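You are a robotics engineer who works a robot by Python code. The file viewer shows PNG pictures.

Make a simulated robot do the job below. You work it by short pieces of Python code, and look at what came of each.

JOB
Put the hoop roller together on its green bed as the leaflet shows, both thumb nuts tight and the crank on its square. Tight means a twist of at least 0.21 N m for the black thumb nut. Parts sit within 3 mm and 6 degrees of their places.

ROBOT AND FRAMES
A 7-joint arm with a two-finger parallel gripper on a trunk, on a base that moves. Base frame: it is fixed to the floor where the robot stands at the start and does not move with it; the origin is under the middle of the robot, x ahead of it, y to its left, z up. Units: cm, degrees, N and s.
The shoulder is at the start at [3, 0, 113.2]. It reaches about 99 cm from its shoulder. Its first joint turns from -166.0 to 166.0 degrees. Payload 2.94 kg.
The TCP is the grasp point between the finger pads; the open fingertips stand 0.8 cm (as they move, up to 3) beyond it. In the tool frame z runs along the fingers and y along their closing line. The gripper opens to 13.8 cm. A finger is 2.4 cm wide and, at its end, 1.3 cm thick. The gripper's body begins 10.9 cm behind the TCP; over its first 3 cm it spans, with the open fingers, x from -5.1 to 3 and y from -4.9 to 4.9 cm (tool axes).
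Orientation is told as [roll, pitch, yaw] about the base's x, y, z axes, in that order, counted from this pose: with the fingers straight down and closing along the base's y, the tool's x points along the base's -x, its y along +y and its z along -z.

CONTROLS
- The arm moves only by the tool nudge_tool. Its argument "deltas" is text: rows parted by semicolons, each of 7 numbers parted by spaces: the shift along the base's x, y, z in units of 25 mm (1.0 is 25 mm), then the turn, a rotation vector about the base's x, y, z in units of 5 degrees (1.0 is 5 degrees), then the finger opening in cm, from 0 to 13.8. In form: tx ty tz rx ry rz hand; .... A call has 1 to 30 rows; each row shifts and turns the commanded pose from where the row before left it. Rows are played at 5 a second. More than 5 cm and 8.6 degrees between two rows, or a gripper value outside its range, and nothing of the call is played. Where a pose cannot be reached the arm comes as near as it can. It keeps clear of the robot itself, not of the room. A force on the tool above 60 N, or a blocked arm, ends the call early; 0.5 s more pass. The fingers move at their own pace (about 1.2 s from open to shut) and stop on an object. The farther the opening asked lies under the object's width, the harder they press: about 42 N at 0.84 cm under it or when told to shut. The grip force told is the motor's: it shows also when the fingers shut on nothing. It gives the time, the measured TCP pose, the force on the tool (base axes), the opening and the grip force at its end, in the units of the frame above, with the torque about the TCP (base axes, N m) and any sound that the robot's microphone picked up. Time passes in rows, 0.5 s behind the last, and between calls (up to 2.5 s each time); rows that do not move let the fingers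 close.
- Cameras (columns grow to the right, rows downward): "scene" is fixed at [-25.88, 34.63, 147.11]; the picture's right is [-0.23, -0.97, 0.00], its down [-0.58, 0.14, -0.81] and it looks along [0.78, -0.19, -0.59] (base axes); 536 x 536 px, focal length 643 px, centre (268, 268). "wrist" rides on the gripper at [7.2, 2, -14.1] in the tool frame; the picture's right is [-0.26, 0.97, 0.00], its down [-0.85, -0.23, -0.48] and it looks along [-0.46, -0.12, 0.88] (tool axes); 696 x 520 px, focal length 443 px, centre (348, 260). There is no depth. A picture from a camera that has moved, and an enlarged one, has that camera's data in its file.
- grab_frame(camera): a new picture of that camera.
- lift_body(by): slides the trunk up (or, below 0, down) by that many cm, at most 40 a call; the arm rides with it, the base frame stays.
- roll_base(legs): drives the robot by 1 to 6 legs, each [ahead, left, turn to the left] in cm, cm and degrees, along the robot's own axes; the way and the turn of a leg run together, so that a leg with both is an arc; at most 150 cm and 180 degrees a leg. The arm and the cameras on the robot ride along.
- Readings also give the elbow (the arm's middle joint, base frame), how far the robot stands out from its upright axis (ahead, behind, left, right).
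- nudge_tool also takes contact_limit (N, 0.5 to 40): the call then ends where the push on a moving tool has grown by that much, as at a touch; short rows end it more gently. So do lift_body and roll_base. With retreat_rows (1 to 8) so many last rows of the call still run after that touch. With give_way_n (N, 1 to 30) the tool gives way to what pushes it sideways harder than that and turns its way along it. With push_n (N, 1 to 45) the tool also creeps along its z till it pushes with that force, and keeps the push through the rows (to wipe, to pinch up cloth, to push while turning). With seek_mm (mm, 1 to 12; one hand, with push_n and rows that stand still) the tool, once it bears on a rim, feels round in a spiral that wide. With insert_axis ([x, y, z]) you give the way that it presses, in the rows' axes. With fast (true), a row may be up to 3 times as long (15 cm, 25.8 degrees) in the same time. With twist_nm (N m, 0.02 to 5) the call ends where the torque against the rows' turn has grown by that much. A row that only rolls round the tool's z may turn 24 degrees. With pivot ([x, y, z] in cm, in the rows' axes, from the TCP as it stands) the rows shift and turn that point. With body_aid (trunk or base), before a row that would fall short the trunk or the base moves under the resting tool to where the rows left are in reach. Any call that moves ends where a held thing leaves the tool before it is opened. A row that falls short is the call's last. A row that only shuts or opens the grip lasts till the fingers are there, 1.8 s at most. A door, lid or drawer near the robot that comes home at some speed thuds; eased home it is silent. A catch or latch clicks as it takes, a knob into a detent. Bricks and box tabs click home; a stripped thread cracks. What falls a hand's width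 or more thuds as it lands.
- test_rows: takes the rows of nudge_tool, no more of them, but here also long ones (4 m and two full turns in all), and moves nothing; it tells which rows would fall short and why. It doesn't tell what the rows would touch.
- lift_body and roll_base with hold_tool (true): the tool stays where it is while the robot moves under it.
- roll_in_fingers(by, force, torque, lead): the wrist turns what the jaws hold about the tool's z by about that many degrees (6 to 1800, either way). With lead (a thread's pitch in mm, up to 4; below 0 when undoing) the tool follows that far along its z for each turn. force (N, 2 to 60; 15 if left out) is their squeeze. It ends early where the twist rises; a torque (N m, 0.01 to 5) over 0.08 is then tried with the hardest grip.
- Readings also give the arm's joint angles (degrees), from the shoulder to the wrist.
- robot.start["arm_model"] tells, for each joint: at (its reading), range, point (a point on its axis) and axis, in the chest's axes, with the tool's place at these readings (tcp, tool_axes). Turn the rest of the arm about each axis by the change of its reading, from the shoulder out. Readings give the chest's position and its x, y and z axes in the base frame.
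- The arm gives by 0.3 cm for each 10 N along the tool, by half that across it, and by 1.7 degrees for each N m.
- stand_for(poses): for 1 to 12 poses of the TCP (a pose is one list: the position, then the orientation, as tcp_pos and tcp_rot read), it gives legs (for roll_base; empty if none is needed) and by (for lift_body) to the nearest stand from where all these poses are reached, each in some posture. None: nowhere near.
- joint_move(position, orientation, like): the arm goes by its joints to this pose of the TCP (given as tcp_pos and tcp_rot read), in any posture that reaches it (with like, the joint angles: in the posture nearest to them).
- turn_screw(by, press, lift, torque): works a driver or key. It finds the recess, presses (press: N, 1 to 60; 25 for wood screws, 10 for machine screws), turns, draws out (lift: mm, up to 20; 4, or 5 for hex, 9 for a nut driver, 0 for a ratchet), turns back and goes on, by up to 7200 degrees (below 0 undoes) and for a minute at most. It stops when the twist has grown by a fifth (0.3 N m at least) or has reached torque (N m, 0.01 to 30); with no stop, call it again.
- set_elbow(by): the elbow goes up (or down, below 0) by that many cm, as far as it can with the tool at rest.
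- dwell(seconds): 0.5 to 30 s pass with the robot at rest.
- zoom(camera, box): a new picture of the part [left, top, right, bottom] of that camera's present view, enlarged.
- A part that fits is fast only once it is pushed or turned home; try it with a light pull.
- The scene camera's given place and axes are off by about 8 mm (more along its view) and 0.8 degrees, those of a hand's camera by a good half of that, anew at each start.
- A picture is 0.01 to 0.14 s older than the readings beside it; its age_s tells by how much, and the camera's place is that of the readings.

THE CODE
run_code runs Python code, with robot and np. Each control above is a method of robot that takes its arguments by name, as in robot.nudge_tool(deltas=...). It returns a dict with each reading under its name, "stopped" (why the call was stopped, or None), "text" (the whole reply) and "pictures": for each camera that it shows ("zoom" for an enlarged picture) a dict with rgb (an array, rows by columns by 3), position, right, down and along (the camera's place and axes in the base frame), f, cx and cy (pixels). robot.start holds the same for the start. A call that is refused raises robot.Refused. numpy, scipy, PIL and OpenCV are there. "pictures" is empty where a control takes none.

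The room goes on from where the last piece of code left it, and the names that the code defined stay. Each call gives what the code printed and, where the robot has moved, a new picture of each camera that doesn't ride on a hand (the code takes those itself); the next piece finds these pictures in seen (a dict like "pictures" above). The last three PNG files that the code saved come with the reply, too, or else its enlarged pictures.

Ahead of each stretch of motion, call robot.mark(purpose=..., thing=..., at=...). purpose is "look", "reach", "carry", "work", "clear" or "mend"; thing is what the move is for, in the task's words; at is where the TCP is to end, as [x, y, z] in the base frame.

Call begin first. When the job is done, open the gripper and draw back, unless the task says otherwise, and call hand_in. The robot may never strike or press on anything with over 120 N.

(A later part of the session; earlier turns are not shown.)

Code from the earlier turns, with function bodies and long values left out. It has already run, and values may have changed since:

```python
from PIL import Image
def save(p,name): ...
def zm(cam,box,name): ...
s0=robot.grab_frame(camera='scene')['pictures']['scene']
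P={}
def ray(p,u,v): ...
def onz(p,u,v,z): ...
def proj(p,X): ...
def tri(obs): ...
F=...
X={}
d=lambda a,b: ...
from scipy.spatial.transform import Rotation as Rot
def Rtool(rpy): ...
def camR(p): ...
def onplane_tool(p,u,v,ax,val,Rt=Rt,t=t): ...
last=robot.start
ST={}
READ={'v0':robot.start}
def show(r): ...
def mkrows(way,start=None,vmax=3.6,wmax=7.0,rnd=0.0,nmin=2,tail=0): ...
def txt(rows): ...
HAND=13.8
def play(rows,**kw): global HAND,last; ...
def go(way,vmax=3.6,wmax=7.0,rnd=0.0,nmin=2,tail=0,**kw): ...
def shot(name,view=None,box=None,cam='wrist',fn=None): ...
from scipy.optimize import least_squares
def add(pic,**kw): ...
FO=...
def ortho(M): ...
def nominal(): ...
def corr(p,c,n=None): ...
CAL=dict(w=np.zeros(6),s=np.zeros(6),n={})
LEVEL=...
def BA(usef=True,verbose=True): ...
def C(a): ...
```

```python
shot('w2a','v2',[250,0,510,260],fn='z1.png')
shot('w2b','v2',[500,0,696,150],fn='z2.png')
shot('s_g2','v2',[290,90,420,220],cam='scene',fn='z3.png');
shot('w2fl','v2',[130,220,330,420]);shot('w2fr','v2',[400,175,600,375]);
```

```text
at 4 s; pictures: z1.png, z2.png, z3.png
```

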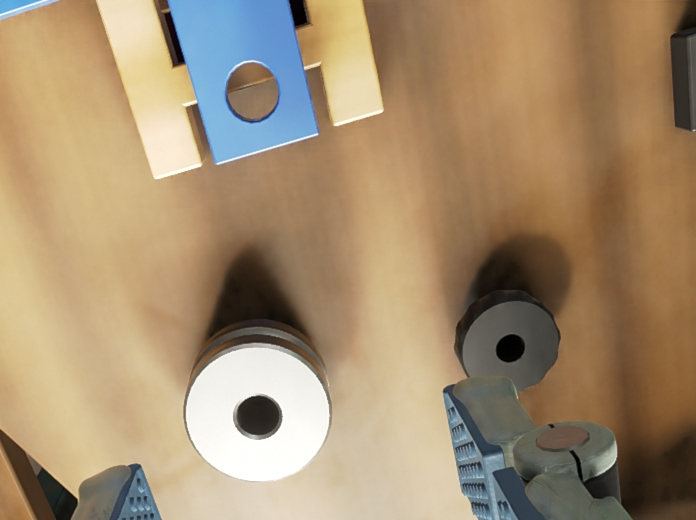

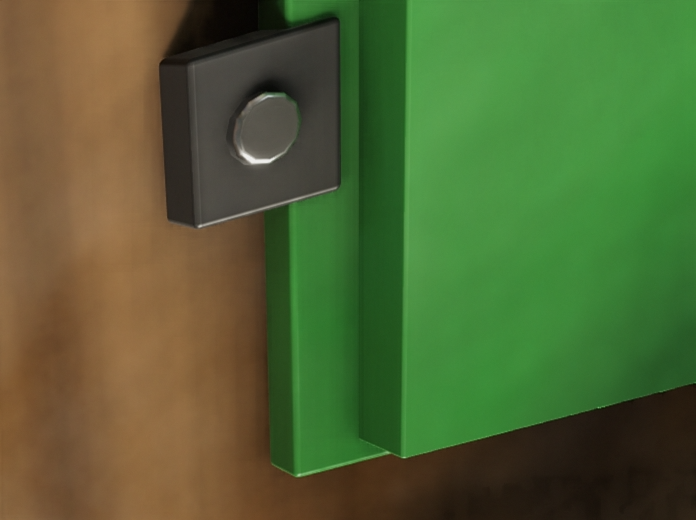

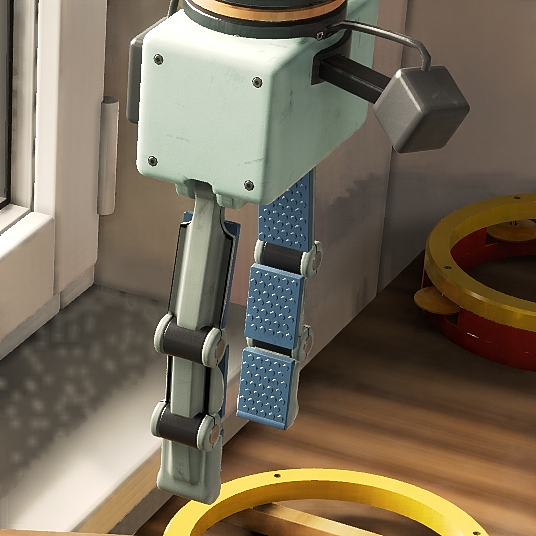

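```python
save(P['w2fl'],'z1.png');save(P['w2fr'],'z2.png')
```

```text
at 4 s; pictures: z1.png, z2.png
```

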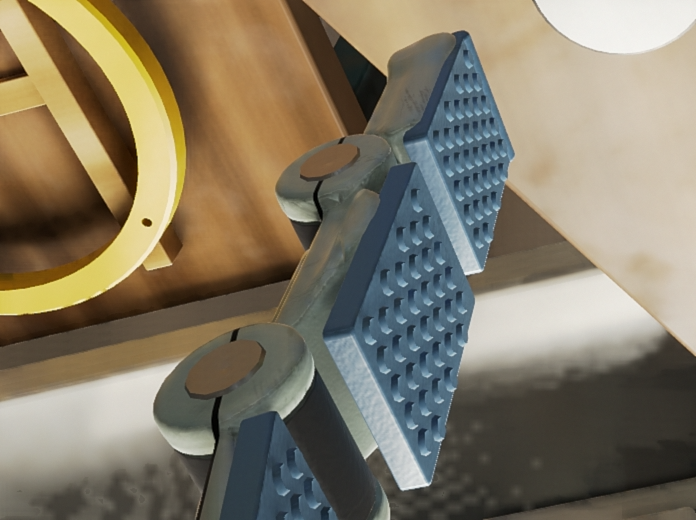

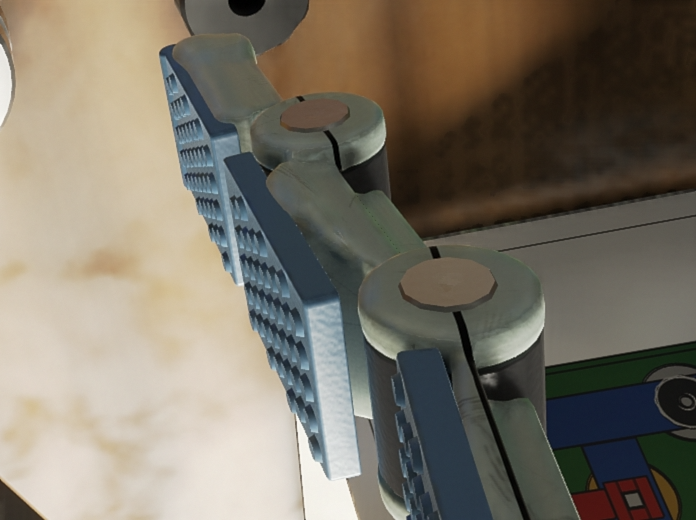

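```python
add('w2a',rollerR=(258,416.5),nutR=(510.5,348),br_h3=(252.5,91.5),br_c5=(318.5,135),br_c6=(216.5,164.5))
add('w2b',clampB=(269.5,125.5),bedc3=(404,459))
FO=[o for o in FO if not o[0].startswith('w2')]
FO+=[('w2fl',469,33,-1,'tipF'),('w2fl',515,154,-1,'tipB'),('w2fl',483,270,-1,'p1B'),('w2fl',423,137,-1,'p1F'),('w2fl',430,485,-1,'p2B'),('w2fl',352,331,-1,'p2F'),('w2fl',330.5,161.5,-1,'k1'),('w2fl',226,368,-1,'k2'),
     ('w2fr',159,52,1,'tipF'),('w2fr',185,188,1,'tipB'),('w2fr',236,285,1,'p1B'),('w2fr',210,138,1,'p1F'),('w2fr',329,479,1,'p2B'),('w2fr',303,304,1,'p2F'),('w2fr',315,115,1,'k1'),('w2fr',448,283,1,'k2')]
FO+=[('s_g0',100,259,1,'k2'),('s_g0',88,379,1,'k1'),('s_g1',190,367,1,'k2'),('s_g1',184,453,1,'k1'),('s_g1',421,283,-1,'k2'),('s_g1',404,369,-1,'k1'),('s_g2',220,351,1,'k2'),('s_g2',214,436,1,'k1'),('s_g2',317,261,-1,'k2'),('s_g2',308,345,-1,'k1'),
     ('s_g0',186,45,0,'sc0'),('s_g0',246.5,82,0,'sc1'),('s_g1',181.5,170.5,0,'sc0'),('s_g1',255.5,202.5,0,'sc1'),('s_g1',191.5,66,0,'sc2'),('s_g1',268,96.5,0,'sc3'),('s_g2',152.5,161,0,'sc0'),('s_g2',249,185.5,0,'sc1'),('s_g2',158.5,59,0,'sc2'),('s_g2',257,82,0,'sc3')]
G0=np.array([1.15,0,0, 1.15,0.1,3.4, 1.15,0.1,7.3, 1.2,1.2,3.6, 1.2,1.2,7.6, -2,4.9,-12, 2,4.9,-12, -2,4.9,-16, 2,4.9,-16],float)
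def featpos(g,ft,sd,h,z,tilt):
    G=g.reshape(-1,3)
    if ft[:2]=='sc': return G[5+int(ft[2])]
    a=G[dict(ti=0,p1=1,p2=2,k1=3,k2=4)[ft[:2]]]
    return np.array([a[0]*(-1 if ft[-1]=='B' else 1),sd*(h+a[1]+tilt*a[2]),z-a[2]])
def BA(verbose=True):
    Rn,pn_=nominal()
    keys=[k for k in F if len(F[k])>1]
    fv=sorted({ST[o[0]] for o in FO})
    views=sorted({ST[o[0]] for k in keys for o in F[k] if o[0][0]=='w'})
    for k in keys:
        if k not in X: X[k]=tri([(C(a),u,v) for a,u,v in F[k]])[0]
    ng=len(G0)
    x0=np.r_[CAL['w'],CAL['s'],np.zeros(6*len(views)),np.concatenate([X[k] for k in keys]),G0,np.tile([2,0],len(fv))]
    def un(x):
        i=12+6*len(views);j=i+3*len(keys)
        return x[:6],x[6:12],dict(zip(views,x[12:i].reshape(-1,6))),dict(zip(keys,x[i:j].reshape(-1,3))),x[j:j+ng],dict(zip(fv,x[j+ng:].reshape(-1,2)))
    TR={v:(Rtool(READ[v]['tcp_rot']),np.array(READ[v]['tcp_pos'])) for v in fv}
    def res(x,lab=None):
        w,s,n,pt,g,tz=un(x);out=[];cc={};cf={}
        for k in keys:
            for a,u,v in F[k]:
                if a not in cc: cc[a]=corr(P[a],w,n[ST[a]]) if a[0]=='w' else corr(P[a],s)
                e=proj(cc[a],pt[k])-[u,v];out+=list(e/1.0)
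                if lab is not None: lab.append((round(float(np.linalg.norm(e)),1),k,a))
        for a,u,v,sd,ft in FO:
            vw=ST[a];Y=featpos(g,ft,sd,READ[vw]['gripper_width']/2,*tz[vw])
            if a not in cf: cf[a]=corr(dict(P[a],position=pn_,right=Rn[:,0],down=Rn[:,1],along=Rn[:,2]),w) if a[0]=='w' else corr(P[a],s)
            if a[0]!='w': Y=TR[vw][0]@Y+TR[vw][1]
            e=proj(cf[a],Y)-[u,v];out+=list(e/2.0)
            if lab is not None: lab.append((round(float(np.linalg.norm(e)),1),ft,a))
        out+=[g[1]/0.1,g[2]/0.001,(tz['v0'][0]-0.8)/0.15]+list((g-G0)/3)+[tz[v][1]/0.02 for v in fv]
        out+=list(w/0.5)+list(s/1.0)
        for v in views: out+=list(n[v][:3]/0.07)+list(n[v][3:]/0.04)
        for L in LEVEL:
            z=np.array([pt[k][2] for k in L if k in pt]);out+=list((z-z.mean())/0.02)
        return np.array(out)
    so=least_squares(res,x0,loss='soft_l1',f_scale=2.0)
    w,s,n,pt,g,tz=un(so.x);CAL.update(w=w,s=s,n=n,g=g,tz=tz);X.update(pt)
    sd=np.sqrt(np.diag(np.linalg.pinv(so.jac.T@so.jac)))
    lab=[];res(so.x,lab)
    print('w',w.round(2),'+-',sd[:6].round(2));print('s',s.round(2),'+-',sd[6:12].round(2));print('g',g.reshape(-1,3).round(2).tolist(),{k:(READ[k]['gripper_width'],v.round(3).tolist()) for k,v in tz.items()})
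    print('worst',sorted(lab)[::-1][:8],'median',np.median([l[0] for l in lab]))
    print({k:v.round(2).tolist() for k,v in n.items()})
    if verbose:
        sp=un(sd)[3]
        for k in (keys if verbose is True else verbose): print(k,X[k].round(2),sp[k].round(2))
np.set_printoptions(suppress=True)
BA()
print([ (a,P[a]['position']) for a in ['w2','w2a','w2b']])
```

```text
Traceback (most recent call last):
  File "code16", line 58, in <module>
    BA()
    ~~^^
  File "code16", line 18, in BA
    fv=sorted({ST[o[0]] for o in FO})
               ~~^^^^^^
KeyError: 's_g0'
at 4 s; pictures: none, as the robot has not moved
```

```python
ST['s_g0']='v0'
BA()
print([ (a,P[a]['position']) for a in ['w2','w2a','w2b']])
```

```text
w [-0.15  0.44 -0.02 -0.62 -0.72  0.12] +- [0.1  0.08 0.04 0.02 0.07 0.14]
s [-0.09 -0.92 -0.04 -0.52 -0.65 -1.97] +- [0.08 0.09 0.09 0.16 0.19 0.2 ]
g [[1.18, 0.0, 0.0], [1.15, 0.16, 3.17], [1.15, 0.26, 7.15], [1.29, 1.41, 3.49], [1.29, 1.52, 7.5], [-2.04, 4.87, -12.14], [2.15, 4.85, -12.13], [-1.98, 4.95, -16.34], [2.16, 4.87, -16.29]] {'v0': (13.8, [0.796, 0.002]), 'v1': (10.39, [2.135, -0.001]), 'v2': (6.28, [2.856, -0.001])}
worst [(3.8, 'k2', 's_g1'), (3.7, 'k1', 's_g0'), (3.6, 'sc0', 's_g1'), (3.3, 'sc1', 's_g1'), (3.2, 'p1B', 'w1fr'), (3.0, 'tipF', 'w0fl'), (3.0, 'p2F', 'w1fl'), (3.0, 'p1F', 'w2fl')] median 0.8
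{'v0': [0.04, -0.02, -0.01, 0.03, 0.02, -0.0], 'v1': [-0.06, 0.01, 0.06, -0.02, -0.01, -0.01], 'v2': [0.03, -0.01, -0.01, 0.01, 0.02, 0.02]}
postA_top [45.01 14.24 86.73] [0.05 0.05 0.16]
postB_top [51.61  7.8  86.74] [0.06 0.04 0.17]
hole [51.54 14.32 82.13] [0.06 0.05 0.17]
bedc1 [41.04 14.24 82.12] [0.06 0.06 0.17]
bedc2 [48.03 21.4  82.13] [0.06 0.06 0.17]
bedc3 [58.71 10.97 82.13] [0.06 0.05 0.17]
bedc4 [51.73  3.84 82.13] [0.06 0.04 0.17]
clampA [43.26 18.75 81.25] [0.06 0.06 0.17]
rollerR [70.13  0.04 82.32] [0.08 0.05 0.18]
nutR [64.87  5.59 81.36] [0.07 0.05 0.17]
br_h1 [56.23 -4.41 81.91] [0.06 0.05 0.17]
br_h2 [ 62.83 -10.86  81.91] [0.07 0.05 0.17]
br_h3 [62.73 -4.33 81.92] [0.06 0.04 0.17]
br_c1 [56.17 -2.43 81.91] [0.06 0.04 0.17]
br_c2 [54.23 -4.4  81.91] [0.06 0.04 0.17]
br_c3 [ 62.79 -12.78  81.91] [0.08 0.06 0.17]
br_c4 [ 64.76 -10.82  81.91] [0.08 0.06 0.17]
clampB [56.15  6.14 81.25] [0.06 0.04 0.17]
br_c5 [62.72 -2.37 81.91] [0.06 0.04 0.17]
br_c6 [64.68 -4.3  81.91] [0.07 0.05 0.17]
leafB [70.76 11.65 79.81] [0.38 0.19 0.53]
leafI [70.13 12.32 80.9 ] [0.41 0.23 0.58]
[('w2', array([ 61.36,  -3.63, 107.05])), ('w2a', array([ 61.36,  -3.63, 107.05])), ('w2b', array([ 61.36,  -3.63, 107.05]))]
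at 4 s; pictures: none, as the robot has not moved
```

```python
import cv2
from scipy.ndimage import map_coordinates, gaussian_filter
def circ(c,r,n=90):
    a=np.linspace(0,2*np.pi,n);return np.array(c,float)+np.stack([r*np.cos(a),r*np.sin(a),0*a],1)
def overlay(a,curves,fn,cam=None,sc=1):
    q=cam or C(a);im=np.ascontiguousarray(P[a]['rgb']).astype('uint8').copy()
    if sc!=1: im=cv2.resize(im,None,fx=sc,fy=sc,interpolation=cv2.INTER_CUBIC)
    cols=[(255,0,0),(0,255,255),(255,0,255),(255,255,0),(0,255,0)]
    for i,cu in enumerate(curves):
        uv=proj(q,np.atleast_2d(cu))*sc
        for u,v in uv: cv2.circle(im,(int((u-.5)*16),int((v-.5)*16)),10,cols[i%5],-1,cv2.LINE_AA,4)
    Image.fromarray(im).save(fn)
def zoomat(name,view,pt,half,cam='wrist',fn=None):
    p=robot.grab_frame(camera=cam)['pictures'][cam]
    q=corr(p,CAL['w'] if cam=='wrist' else CAL['s']);u,v=proj(q,pt);H,W=p['rgb'].shape[:2]
    u=min(max(u,half),W-half);v=min(max(v,half),H-half)
    return shot(name,view,[u-half,v-half,u+half,v+half],cam=cam,fn=fn)
def height(a,u,v,xy):
    o,d=ray(C(a),u,v);s=((np.array(xy[:2])-o[:2])@d[:2])/(d[:2]@d[:2]);return (o+s*d).round(2)
q=C('w2a');z=X['rollerR'][2]
print('roller dia',np.linalg.norm(onz(q,184,412,z)-onz(q,331.5,412,z)),'hole',np.linalg.norm(onz(q,237,416,z)-onz(q,280,416,z)),np.linalg.norm(onz(q,233.5,416,z)-onz(q,283,416,z)))
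z=X['nutR'][2]
print('nut dia',np.linalg.norm(onz(q,461,346,z)-onz(q,560,346,z)),'hole',np.linalg.norm(onz(q,496,348,z)-onz(q,525,348,z)))
print('bed step',height('s_bed',285,398,X['bedc1']))
c=onz(C('s_bed'),280,421,height('s_bed',285,398,X['bedc1'])[2]);print(c,'table',height('s_bed',280,438,c))
zoomat('s_rR',None,X['rollerR']+[-2.5,2.7,-1.5],35,cam='scene')
overlay('s_rR',[circ(X['rollerR'],2.1,40),circ(X['rollerR']-[0,0,2.5],2.1,40),circ(X['nutR'],1.5,30),circ(X['nutR']-[0,0,1.2],1.5,30)],'z1.png')
zoomat('s_pA',None,X['postA_top']-[0,0,2.3],25,cam='scene',fn='z2.png')
```

```text
roller dia 4.33482332078902 hole 1.266693445019617 1.4581660668583851
nut dia 2.9191417433078124 hole 0.8560714623042762
bed step [41.04 14.22 80.8 ]
[39.92018969 14.71826558 80.8       ] table [39.91 14.7  79.94]
at 4 s; pictures: z1.png, z2.png
```

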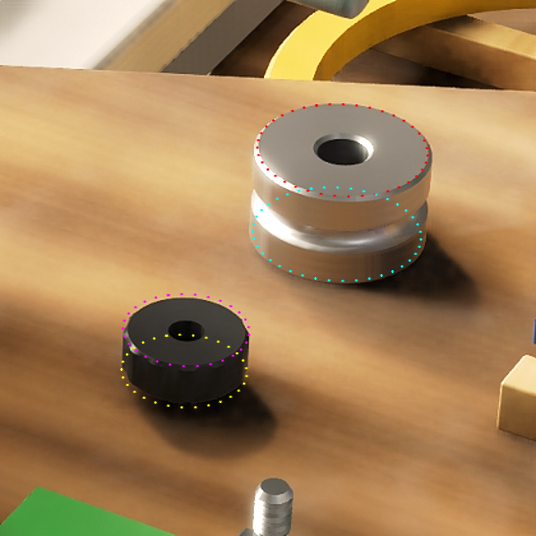

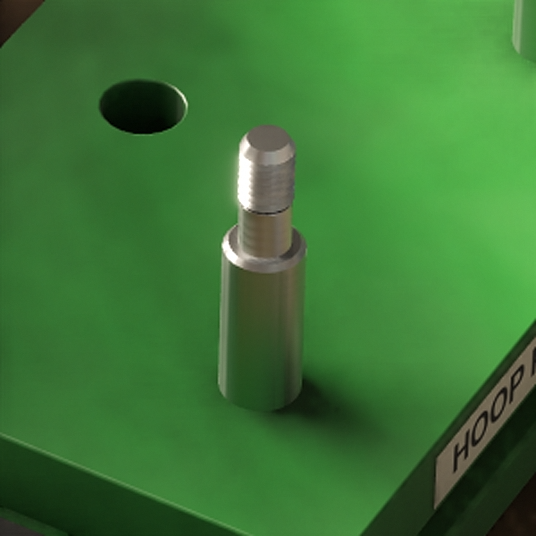

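```python
print('shoulder',height('s_pA',264,246,X['postA_top']),'thread end',height('s_pA',265.5,197,X['postA_top']))
YB=np.degrees(np.arctan2(*(X['bedc2']-X['bedc3']+X['bedc1']-X['bedc4'])[[1,0]]))-90;print('bed yaw',YB)
x,y,_=X['rollerR']
robot.mark(purpose='reach',thing='grey roller',at=[x,y,83.2])
r=go([([x,y,87.5],[0,0,YB],6.2),([x,y,83.2],[0,0,YB],6.2)],vmax=2.2,rnd=1.5)
shot('w3','v3',fn='w.png')
zoomat('w3a','v3',X['rollerR'],110)
overlay('w3a',[circ(X['rollerR'],2.1,40),circ(X['rollerR'],.73,20)],'z1.png')
zoomat('s_g3','v3',X['rollerR']+[0,0,3],45,cam='scene',fn='z2.png');
```

```text
shoulder [45.01 14.25 84.78] thread end [45.01 14.25 85.69]
bed yaw 45.71321589832485
{'time': 5.9, 'stopped': None, 'tcp_pos': [69.97, -0.09, 83.26], 'tcp_rot': [0.4, 0.5, 45.5], 'force': [-0.1, -0.5, 0.5], 'torque': [-0.04, -0.01, -0.01], 'gripper_width': 6.28, 'grasp_force': 0.0, 'joint angles': [5.5, 68.5, 13.5, 49.7, -14.3, 63.6, -39.5]}
at 6 s; pictures: scene, w.png, z1.png, z2.png
```

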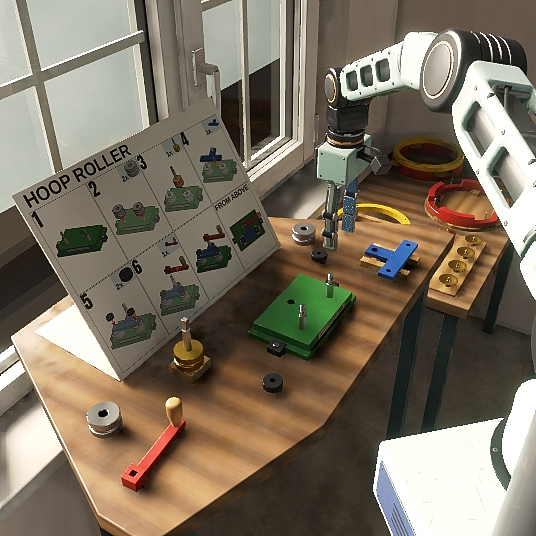

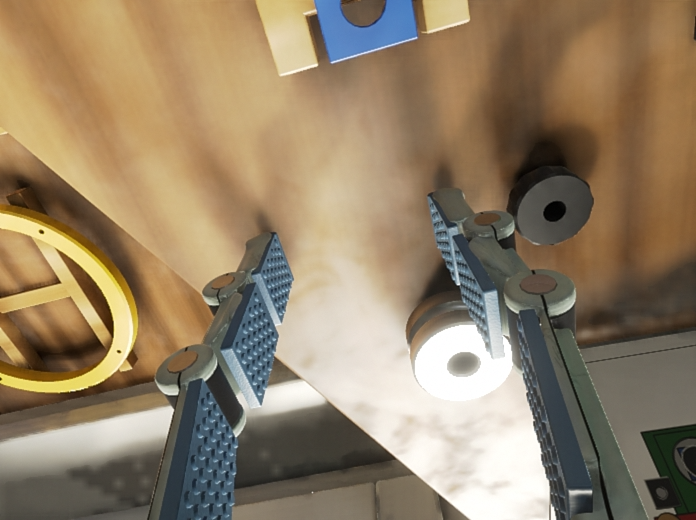

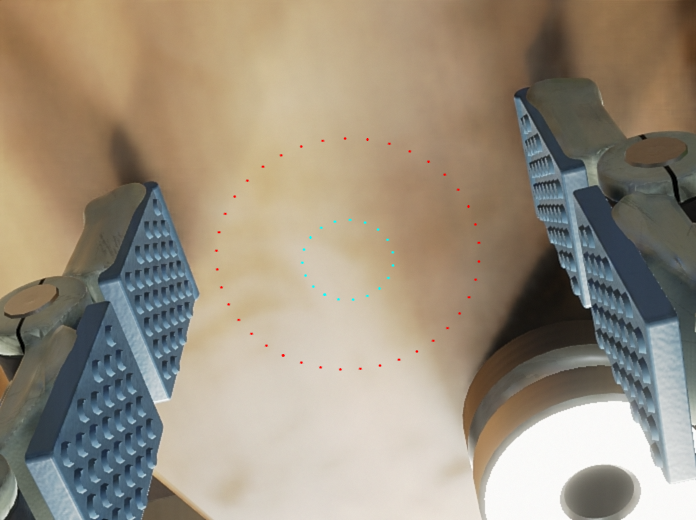

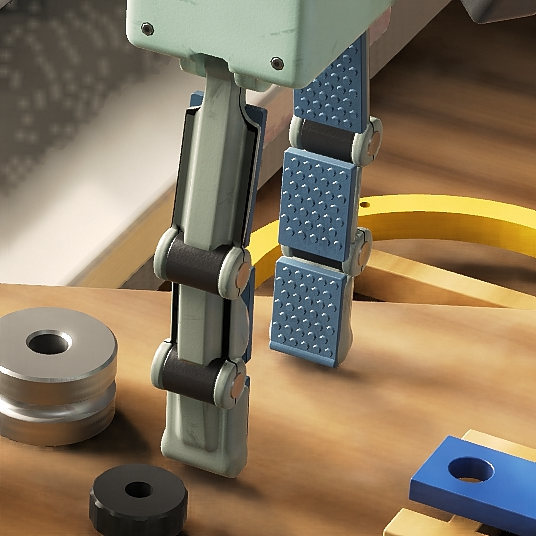

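```python
print(last['text'])
p0=onz(C('w3'),463,364,82.32);print(p0)
zoomat('w3b','v3',p0,80)
overlay('w3b',[circ(p0,2.1,40),circ(p0,.73,20)],'z1.png')
zoomat('s_rR2',None,p0+[-2.5,0,-1.5],35,cam='scene')
overlay('s_rR2',[circ(p0,2.1,40),circ(p0-[0,0,2.5],2.1,40),circ(X['nutR'],1.5,30)],'z2.png')
s3=robot.grab_frame(camera='scene')['pictures']['scene']
df=np.abs(s3['rgb'].astype(int)-s0['rgb'].astype(int)).max(2)
Image.fromarray(np.clip(df*3,0,255).astype('uint8')).save('z3.png')
# leaflet's top corners, from the plane of its side edges
A=onz(C('s0'),122,380,79.85);B=onz(C('s0'),281,248,79.85);print(A,B)
e=(B-A)/np.linalg.norm(B-A)
for (u,v),Q in [((12.5,196),A),((211,97),B)]:
    o,d_=ray(C('s0'),u,v);print(o+d_*((Q-o)@e)/(d_@e))
```

```text
time: 5.9
tcp_pos: [69.97, -0.09, 83.26]
tcp_rot: [0.4, 0.5, 45.5]
force: [-0.1, -0.5, 0.5]
torque: [-0.04, -0.01, -0.01]
gripper_width: 6.28
grasp_force: 0.0
joint angles: [5.5, 68.5, 13.5, 49.7, -14.3, 63.6, -39.5]
elbow: [37.7, -2.48, 123.42]
joints allow a turn about the tool's z of: [230.0, -140.0]
trunk travel left (down, up): [-35.2, 10.2]
robot x, y, heading: [0.36, 0.4, -0.2]
stands out: [75.7, 28.3, 28.3, 28.3]
chest position: [-0.02, 0.03, 113.18]
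chest axes: [[1.0, 0.0, -0.0001], [0.0, 1.0, 0.0], [0.0001, 0.0, 1.0]]
[71.97224538  6.48940723 82.32      ]
[42.53616256 42.25042058 79.85      ] [70.22772619 11.47328673 79.85      ]
[ 54.00104159  52.56588493 105.80957633]
[ 81.35760445  21.48733591 106.18935368]
at 6 s; pictures: z1.png, z2.png, z3.png
```

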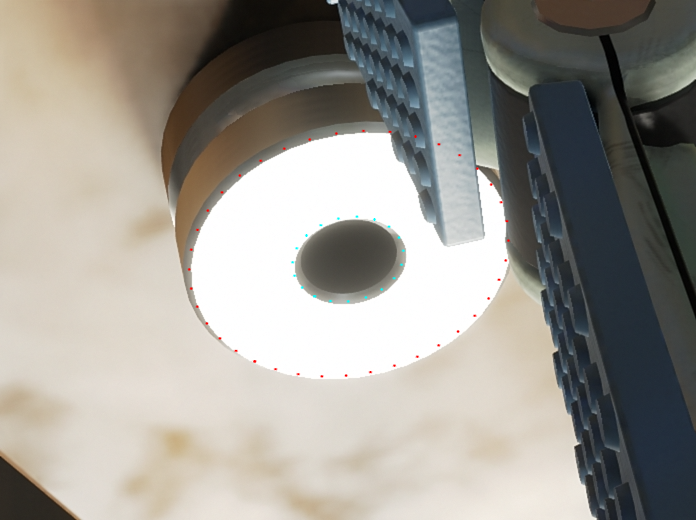

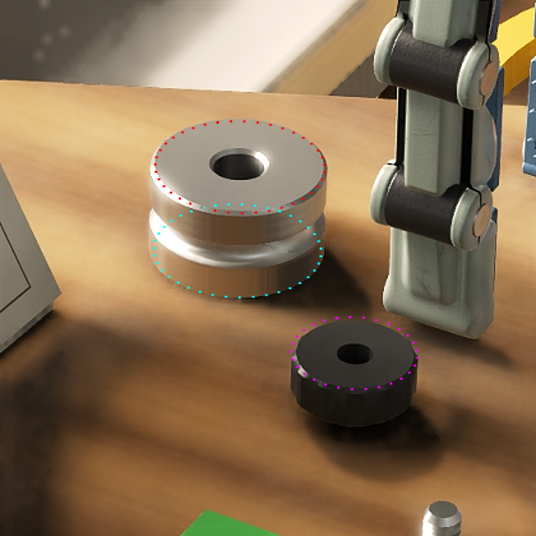

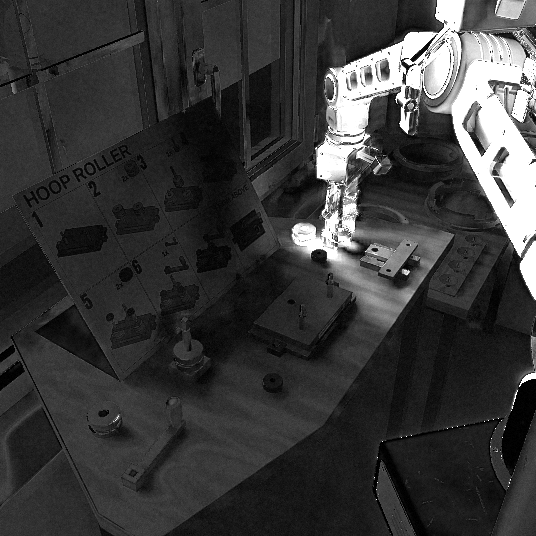

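```python
E=lambda r:Rot.from_euler('xyz',r,degrees=True)
hist=[([40.2,-4.54,116.75],[0.1,0,0],[51,-2,104],[0,0,22]),([51.18,-2.07,104.05],[0,.3,22],[68,0,93],[0,0,45]),([67.93,.15,92.96],[-.2,-.5,45.2],[x,y,83.2],[0,0,YB])]
cp=np.array([40.22,-4.51,116.8]);cr=E([0,0,0])
for a,ra,b,rb in hist: cp=cp+np.array(b)-a;cr=E(rb)*E(ra).inv()*cr
CMD=[cp,cr.as_euler('xyz',degrees=True)];print(CMD)
def play(rows,**kw):
    global last,HAND,CMD
    r=robot.nudge_tool(deltas=txt(rows),**kw); last=r; HAND=rows[-1][6]; show(r)
    if r['stopped'] or any(k in kw for k in('push_n','give_way_n','pivot')):
        CMD=[np.array(r['tcp_pos']),np.array(r['tcp_rot'])]
    else:
        p=CMD[0].copy();q=E(CMD[1])
        for w in rows: p=p+2.5*np.array(w[:3]);q=Rot.from_rotvec(5*np.array(w[3:6]),degrees=True)*q
        CMD=[p,q.as_euler('xyz',degrees=True)]
    print('  cmd',CMD[0].round(2),CMD[1].round(2))
    known=('time','tcp_','force:','torque','gripper_w','grasp_f','joint','elbow','trunk','robot x','stands','chest')
    ex=[l for l in r['text'].split('\n') if not l.startswith(known)]
    if ex: print('  ',ex)
    return r
def go(way,vmax=3.6,wmax=7.0,rnd=0.0,nmin=2,tail=0,**kw):
    return play(mkrows(way,start=(CMD[0],CMD[1],HAND),vmax=vmax,wmax=wmax,rnd=rnd,nmin=nmin,tail=tail),**kw)
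def grip(w,**kw): return play([[0]*6+[w]],**kw)
def intool(pt,r=None):
    r=r or last;return Rtool(r['tcp_rot']).T@(np.array(pt)-r['tcp_pos'])
R1,res=tri([(C('w3b'),350,261.5),(C('s_rR2'),239,164.5)]);print(R1,res)
R1=onz(C('w3b'),350,261.5,82.32);print(R1)
x,y,_=R1;O=[0,0,YB]
robot.mark(purpose='mend',thing='grey roller',at=[x,y,83.2])
c=CMD[0]
r=go([([c[0],c[1],87.2],O,6.2),([x,y,87.2],O,6.2),([x,y,83.2],O,6.2)],vmax=2.0,rnd=1.0)
shot('w4','v4',fn='w.png')
zoomat('w4a','v4',R1,110)
overlay('w4a',[circ(R1,2.1,40),circ(R1,.73,20)],'z1.png')
print(intool(R1))
```

```text
[array([70.04499867, -0.0057238 , 83.24      ]), array([ 0.09825469,  0.20069386, 45.51391676])]
[71.96548658  6.50610027 82.37134599] [0.02, 0.02]
[71.9790819   6.52866791 82.32      ]
{'time': 8.4, 'stopped': None, 'tcp_pos': [71.97, 6.43, 83.22], 'tcp_rot': [-0.2, 0.1, 45.6], 'force': [0.3, 0.0, 0.6], 'torque': [-0.01, 0.0, 0.01], 'gripper_width': 6.28, 'grasp_force': 0.1, 'joint angles': [-1.2, 73.7, 13.2, 38.6, -13.9, 68.7, -35.5]}
  cmd [71.98  6.53 83.2 ] [ 0.    0.   45.71]
[-0.07842048  0.06568628  0.89964069]
at 8 s; pictures: scene, w.png, z1.png
```

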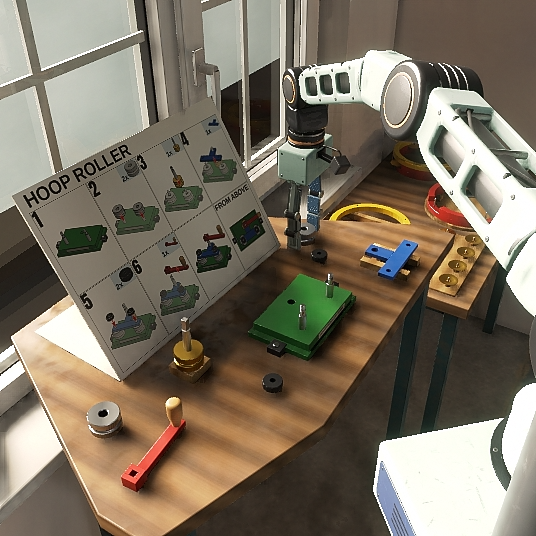

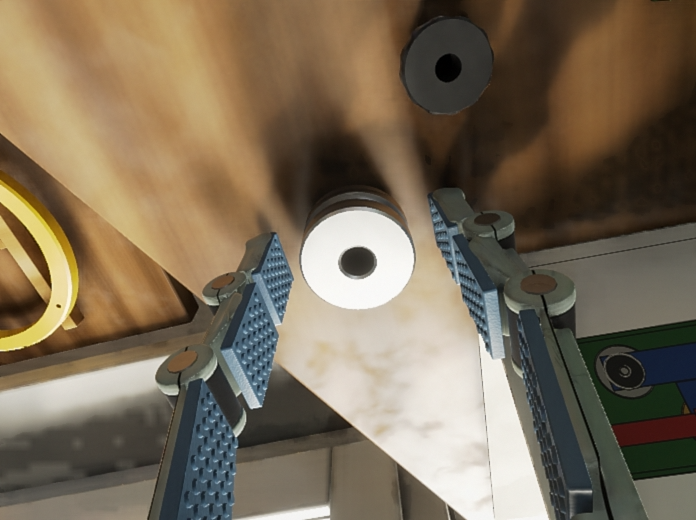

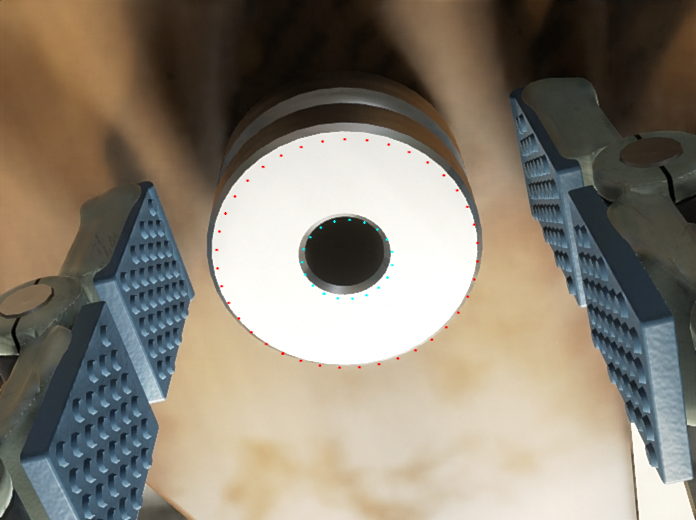

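```python
add('w3b',rollerR2=(350,261.5));add('w4a',rollerR2=(345,254.5));add('s_rR2',rollerR2=(239,164.5),nutR=(354.5,354));add('s_rR',rollerR=(344,150),nutR=(185.5,331))
add('w4',nutR=(448.5,68));add('w3',nutR=(554,211),br_c5=(417,39),br_c6=(330.5,63.5))
add('s_pA',postA_top=(266.5,138.5),hole=(143,106.5))
BA(['rollerR2','nutR','postA_top','postB_top','hole'])
r=grip(3.4)
zoomat('w5a','v5',X['rollerR2'],80,fn='z1.png')
if 4.0<r['gripper_width']<4.6:
    x,y,_=X['postB_top'];c=CMD[0]
    robot.mark(purpose='carry',thing='grey roller',at=[x,y,85.5])
    r=go([([c[0],c[1],87],O,3.4),([x+6,y,92],O,3.4),([x,y,91.5],O,3.4)],rnd=2.5)
    shot('w6','v6',fn='w.png')
    zoomat('s_g6','v6',[x,y,88],35,cam='scene',fn='z2.png')
```

```text
w [-0.07  0.46 -0.03 -0.64 -0.69  0.12] +- [0.09 0.07 0.04 0.02 0.07 0.14]
s [-0.11 -0.9  -0.1  -0.49 -0.69 -1.89] +- [0.07 0.08 0.08 0.15 0.19 0.19]
g [[1.18, -0.0, 0.0], [1.15, 0.16, 3.17], [1.15, 0.26, 7.15], [1.3, 1.4, 3.5], [1.29, 1.51, 7.5], [-2.0, 4.9, -12.15], [2.19, 4.88, -12.15], [-1.95, 4.97, -16.35], [2.18, 4.89, -16.3]] {'v0': (13.8, [0.792, 0.002]), 'v1': (10.39, [2.129, -0.001]), 'v2': (6.28, [2.851, -0.001])}
worst [(3.9, 'k2', 's_g1'), (3.5, 'k1', 's_g0'), (3.4, 'sc0', 's_g1'), (3.2, 'p1B', 'w1fr'), (3.1, 'sc1', 's_g1'), (3.1, 'p2F', 'w1fl'), (3.1, 'p1F', 'w2fl'), (3.0, 'tipF', 'w0fl')] median 0.8
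{'v0': [0.02, -0.03, -0.0, 0.04, 0.01, -0.0], 'v1': [-0.06, 0.02, 0.07, -0.02, -0.01, -0.01], 'v2': [0.04, 0.05, 0.0, -0.03, 0.03, 0.01], 'v3': [-0.0, -0.0, -0.01, -0.0, -0.02, 0.02], 'v4': [0.03, -0.04, -0.0, 0.07, 0.04, -0.0]}
rollerR2 [71.97  6.46 82.37] [0.05 0.04 0.16]
nutR [64.78  5.56 81.39] [0.05 0.03 0.16]
postA_top [44.98 14.2  86.79] [0.05 0.04 0.16]
postB_top [51.56  7.76 86.79] [0.05 0.04 0.16]
hole [51.48 14.27 82.19] [0.05 0.04 0.16]
{'time': 9.1, 'stopped': None, 'tcp_pos': [71.99, 6.42, 83.21], 'tcp_rot': [-0.3, 0.1, 45.6], 'force': [0.1, 0.9, -0.5], 'torque': [-0.02, 0.0, 0.0], 'gripper_width': 4.38, 'grasp_force': 38.7, 'joint angles': [-1.2, 73.7, 13.2, 38.6, -13.9, 68.6, -35.4]}
  cmd [71.98  6.53 83.2 ] [ 0.    0.   45.71]
   ['mean force: [0.39, -0.07, 0.35]']
{'time': 11.4, 'stopped': None, 'tcp_pos': [51.5, 7.82, 91.46], 'tcp_rot': [-0.2, 0.2, 45.6], 'force': [-1.0, -0.4, -2.5], 'torque': [-0.02, 0.02, -0.01], 'gripper_width': 4.38, 'grasp_force': 38.3, 'joint angles': [3.7, 34.0, 16.7, 103.2, -13.5, 44.8, -25.6]}
  cmd [51.56  7.76 91.5 ] [ 0.    0.   45.71]
at 11 s; pictures: scene, z1.png, w.png, z2.png
```

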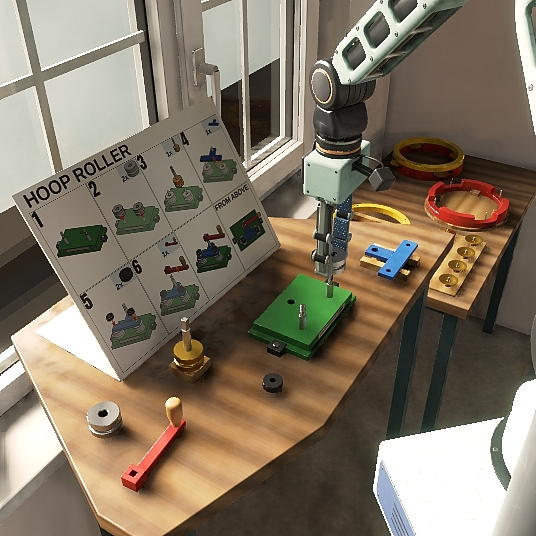

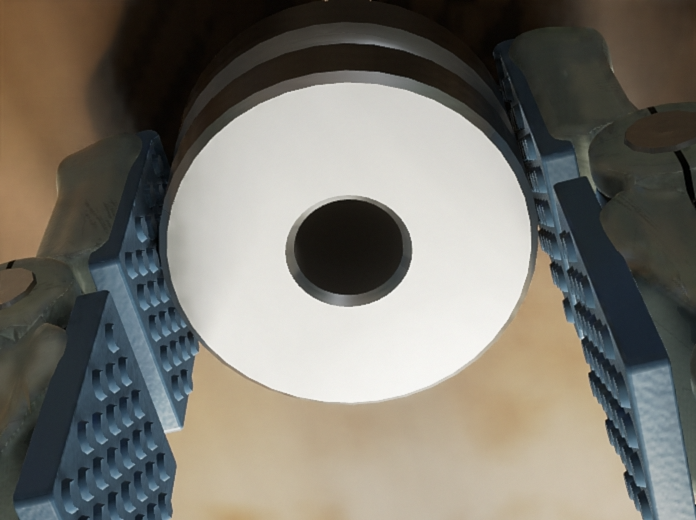

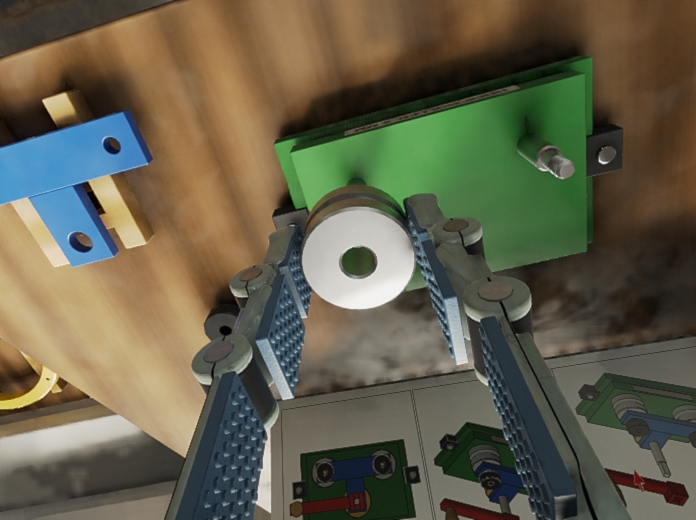

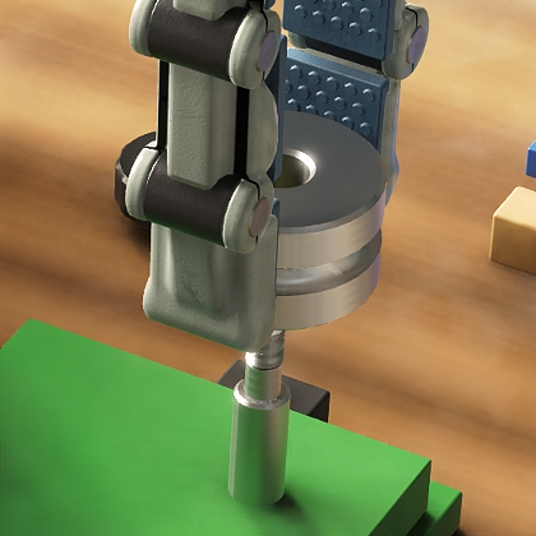

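```python
shot('w6a','v6',[480,40,640,200],fn='z1.png')
shot('w6b','v6',[20,90,220,290],fn='z2.png')
zoomat('w6c','v6',np.array(last['tcp_pos'])-[0,0,2.5],90,fn='z3.png')
for a,ks in [('w6a',['postA_top','clampA','bedc1']),('w6b',['br_h1','br_h3','br_c1','br_c2','br_c5','br_c6']),('w6c',['bedc4','rollerR2'])]:
    print(a,{k:proj(C(a),X[k]).round(1).tolist() for k in ks})
```

```text
w6a {'postA_top': [381.9, 417.0], 'clampA': [510.2, 364.9], 'bedc1': [434.6, 97.2]}
w6b {'br_h1': [288.0, 142.5], 'br_h3': [207.8, 395.8], 'br_c1': [385.1, 189.3], 'br_c2': [318.6, 53.6], 'br_c5': [295.1, 434.9], 'br_c6': [187.3, 462.0]}
w6c {'bedc4': [140.6, -0.7], 'rollerR2': [-137.0, 756.1]}
at 11 s; pictures: z1.png, z2.png, z3.png
```

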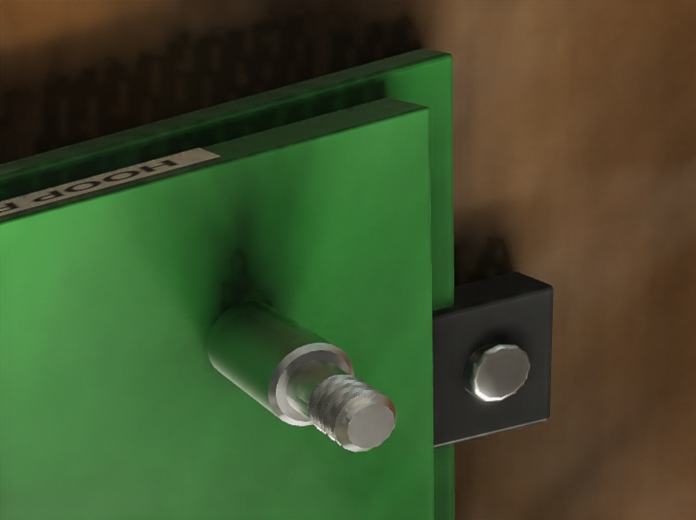

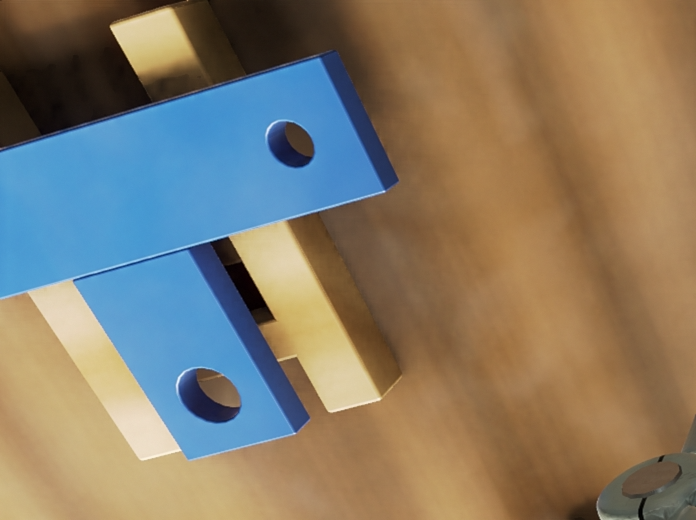

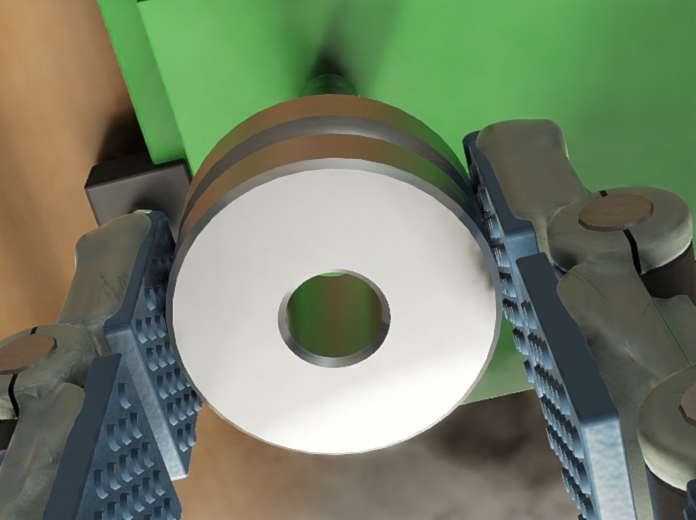

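```python
add('w6a',postA_top=(371.5,426),clampA=(502,371),bedc1=(428.5,108))
add('w6b',br_h1=(290,143.5),br_h3=(209,395),br_c1=(385.5,192),br_c2=(320,56),br_c5=(295.5,433.5),br_c6=(188,460))
add('w6c',bedc4=(139,3));add('w6',bedc2=(587,251))
def proj(p,X):
    d=np.array(X,float)-np.array(p['position']); zz=d@np.array(p['along'])
    a=(d@np.array(p['right']))/zz;b=(d@np.array(p['down']))/zz
    k=p.get('k',(0,0));m=1+k[0]+k[1]*(a*a+b*b)
    return np.stack([p['cx']+p['f']*a*m,p['cy']+p['f']*b*m],-1)
def ray(p,u,v):
    a0=(u-p['cx'])/p['f'];b0=(v-p['cy'])/p['f'];k=p.get('k',(0,0));a,b=a0,b0
    for _ in range(8):
        m=1+k[0]+k[1]*(a*a+b*b);a,b=a0/m,b0/m
    d=np.array(p['along'])+np.array(p['right'])*a+np.array(p['down'])*b
    return np.array(p['position'],float),d/np.linalg.norm(d)
def corr(p,c,n=None):
    Rc=ortho(camR(p));pos=np.array(p['position'],float)
    pos=pos+Rc@c[3:6];Rc=Rc@Rot.from_rotvec(np.radians(c[:3])).as_matrix()
    if n is not None: Rc=Rot.from_rotvec(np.radians(n[:3])).as_matrix()@Rc;pos=pos+n[3:]
    q=dict(p);q.update(position=pos,right=Rc[:,0],down=Rc[:,1],along=Rc[:,2],k=c[6:8]/100);return q
if len(CAL['w'])==6: CAL['w']=np.r_[CAL['w'],0,0];CAL['s']=np.r_[CAL['s'],0,0]
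def BA(verbose=True):
    Rn,pn_=nominal()
    keys=[k for k in F if len(F[k])>1]
    fv=sorted({ST[o[0]] for o in FO})
    views=sorted({ST[o[0]] for k in keys for o in F[k] if o[0][0]=='w'})
    for k in keys:
        if k not in X: X[k]=tri([(C(a),u,v) for a,u,v in F[k]])[0]
    ng=len(G0)
    x0=np.r_[CAL['w'],CAL['s'],np.zeros(6*len(views)),np.concatenate([X[k] for k in keys]),CAL['g'],np.concatenate([CAL['tz'].get(v,[2.9,0]) for v in fv])]
    def un(x):
        i=16+6*len(views);j=i+3*len(keys)
        return x[:8],x[8:16],dict(zip(views,x[16:i].reshape(-1,6))),dict(zip(keys,x[i:j].reshape(-1,3))),x[j:j+ng],dict(zip(fv,x[j+ng:].reshape(-1,2)))
    TR={v:(Rtool(READ[v]['tcp_rot']),np.array(READ[v]['tcp_pos'])) for v in fv}
    def res(x,lab=None):
        w,s,n,pt,g,tz=un(x);out=[];cc={};cf={}
        for k in keys:
            for a,u,v in F[k]:
                if a not in cc: cc[a]=corr(P[a],w,n[ST[a]]) if a[0]=='w' else corr(P[a],s)
                e=proj(cc[a],pt[k])-[u,v];out+=list(e/1.0)
                if lab is not None: lab.append((round(float(np.linalg.norm(e)),1),k,a))
        for a,u,v,sd,ft in FO:
            vw=ST[a];Y=featpos(g,ft,sd,READ[vw]['gripper_width']/2,*tz[vw])
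            if a not in cf: cf[a]=corr(dict(P[a],position=pn_,right=Rn[:,0],down=Rn[:,1],along=Rn[:,2]),w) if a[0]=='w' else corr(P[a],s)
            if a[0]!='w': Y=TR[vw][0]@Y+TR[vw][1]
            e=proj(cf[a],Y)-[u,v];out+=list(e/2.0)
            if lab is not None: lab.append((round(float(np.linalg.norm(e)),1),ft,a))
        out+=[g[1]/0.1,g[2]/0.001,(tz['v0'][0]-0.8)/0.15]+list((g-G0)/3)+[tz[v][1]/0.02 for v in fv]
        out+=list(w/np.r_[[.5]*6,1,8])+list(s/np.r_[[1.]*6,1,8])
        for v in views: out+=list(n[v][:3]/0.07)+list(n[v][3:]/0.04)
        for L in LEVEL:
            z=np.array([pt[k][2] for k in L if k in pt]);out+=list((z-z.mean())/0.02)
        return np.array(out)
    so=least_squares(res,x0,loss='soft_l1',f_scale=2.0,max_nfev=25)
    w,s,n,pt,g,tz=un(so.x);CAL.update(w=w,s=s,n=n,g=g,tz=tz);X.update(pt)
    sd=np.sqrt(np.diag(np.linalg.pinv(so.jac.T@so.jac)))
    lab=[];res(so.x,lab)
    print('w',w.round(2),'+-',sd[:8].round(2));print('s',s.round(2),'+-',sd[8:16].round(2));print('g',g.reshape(-1,3).round(2).tolist(),{k:(READ[k]['gripper_width'],v.round(3).tolist()) for k,v in tz.items()})
    print('worst',sorted(lab)[::-1][:8],'median',np.median([l[0] for l in lab]))
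    print({k:v.round(2).tolist() for k,v in n.items()})
    if verbose:
        sp=un(sd)[3]
        for k in (keys if verbose is True else verbose): print(k,X[k].round(2),sp[k].round(2))
BA()
def CT(a):
    Rn,pn_=nominal();return corr(dict(P[a],position=pn_,right=Rn[:,0],down=Rn[:,1],along=Rn[:,2]),CAL['w'])
zt=intool(X['rollerR2'],READ['v5'])[2]
h=onz(CT('w6c'),334,318.5,zt);print('held',h,onz(CT('w5a'),349,251,zt))
```

```text
w [-0.06  0.42 -0.06 -0.61 -0.7   0.02  0.39  0.18] +- [0.09 0.07 0.04 0.02 0.07 0.15 0.34 0.38]
s [-0.26 -1.   -0.07 -0.34 -0.96 -1.14 -0.76  0.16] +- [0.1  0.1  0.08 0.18 0.22 0.66 0.63 1.9 ]
g [[1.18, 0.0, 0.0], [1.15, 0.17, 3.18], [1.15, 0.27, 7.16], [1.3, 1.41, 3.51], [1.29, 1.53, 7.51], [-2.0, 4.91, -12.12], [2.2, 4.91, -12.13], [-1.95, 4.97, -16.34], [2.19, 4.9, -16.29]] {'v0': (13.8, [0.796, 0.002]), 'v1': (10.39, [2.135, -0.001]), 'v2': (6.28, [2.859, -0.001])}
worst [(3.7, 'k1', 's_g0'), (3.4, 'p1B', 'w1fr'), (3.4, 'k2', 's_g1'), (3.1, 'p2F', 'w1fl'), (3.1, 'p1F', 'w2fl'), (3.0, 'k1', 's_g1'), (2.9, 'p1F', 'w0fr'), (2.8, 'tipF', 'w0fl')] median 0.7
{'v0': [0.05, -0.03, -0.04, 0.04, 0.02, 0.0], 'v1': [-0.04, 0.03, 0.01, -0.01, -0.01, -0.03], 'v2': [0.04, 0.04, -0.01, -0.03, 0.03, 0.0], 'v3': [-0.01, -0.01, -0.02, 0.02, -0.02, 0.01], 'v4': [0.03, -0.05, 0.0, 0.08, 0.04, -0.01], 'v6': [-0.03, -0.01, 0.11, -0.06, -0.01, 0.05]}
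postA_top [45.02 14.2  86.78] [0.05 0.05 0.16]
postB_top [51.57  7.77 86.78] [0.05 0.04 0.16]
hole [51.51 14.27 82.17] [0.06 0.05 0.16]
bedc1 [41.05 14.22 82.16] [0.07 0.05 0.16]
bedc2 [48.02 21.33 82.16] [0.06 0.07 0.16]
bedc3 [58.64 10.93 82.16] [0.05 0.05 0.16]
bedc4 [51.69  3.82 82.17] [0.05 0.03 0.16]
clampA [43.25 18.68 81.28] [0.07 0.06 0.16]
rollerR [70.03  0.03 82.33] [0.06 0.04 0.17]
nutR [64.78  5.58 81.36] [0.05 0.04 0.16]
br_h1 [56.17 -4.41 81.93] [0.05 0.03 0.16]
br_h2 [ 62.75 -10.84  81.93] [0.06 0.05 0.16]
br_h3 [62.64 -4.32 81.94] [0.05 0.03 0.16]
br_c1 [56.14 -2.44 81.93] [0.05 0.03 0.16]
br_c2 [54.19 -4.4  81.94] [0.05 0.03 0.16]
br_c3 [ 62.71 -12.76  81.94] [0.07 0.06 0.16]
br_c4 [ 64.67 -10.8   81.93] [0.07 0.06 0.16]
clampB [56.08  6.11 81.29] [0.05 0.04 0.16]
br_c5 [62.64 -2.37 81.93] [0.04 0.03 0.16]
br_c6 [64.59 -4.3  81.93] [0.05 0.03 0.16]
leafB [70.66 11.6  79.81] [0.38 0.2  0.54]
leafI [70.04 12.27 80.88] [0.41 0.23 0.59]
rollerR2 [71.97  6.49 82.34] [0.06 0.04 0.16]
held [ 0.0196347  -0.01335117  0.87036581] [ 0.01946235 -0.00697727  0.87036581]
at 11 s; pictures: none, as the robot has not moved
```

```python
x,y=51.62,7.75
robot.mark(purpose='carry',thing='grey roller',at=[x,y,85.5])
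r=go([([x,y,89.5],O,3.4),([x,y,85.45],O,3.4)],vmax=1.0,contact_limit=8)
zoomat('s_g7','v7',[x,y,84],35,cam='scene',fn='z2.png')
zoomat('w7','v7',[x,y,84.7],90,fn='z1.png');
```

```text
{'time': 14.1, 'stopped': None, 'tcp_pos': [51.54, 7.89, 85.7], 'tcp_rot': [-0.2, 0.2, 45.6], 'force': [-3.8, 1.1, 1.5], 'torque': [-0.07, -0.01, -0.05], 'gripper_width': 4.38, 'grasp_force': 38.4, 'joint angles': [2.0, 40.4, 14.5, 103.6, -15.7, 38.1, -23.9]}
  cmd [51.62  7.75 85.45] [ 0.    0.   45.71]
at 14 s; pictures: scene, z2.png, z1.png
```

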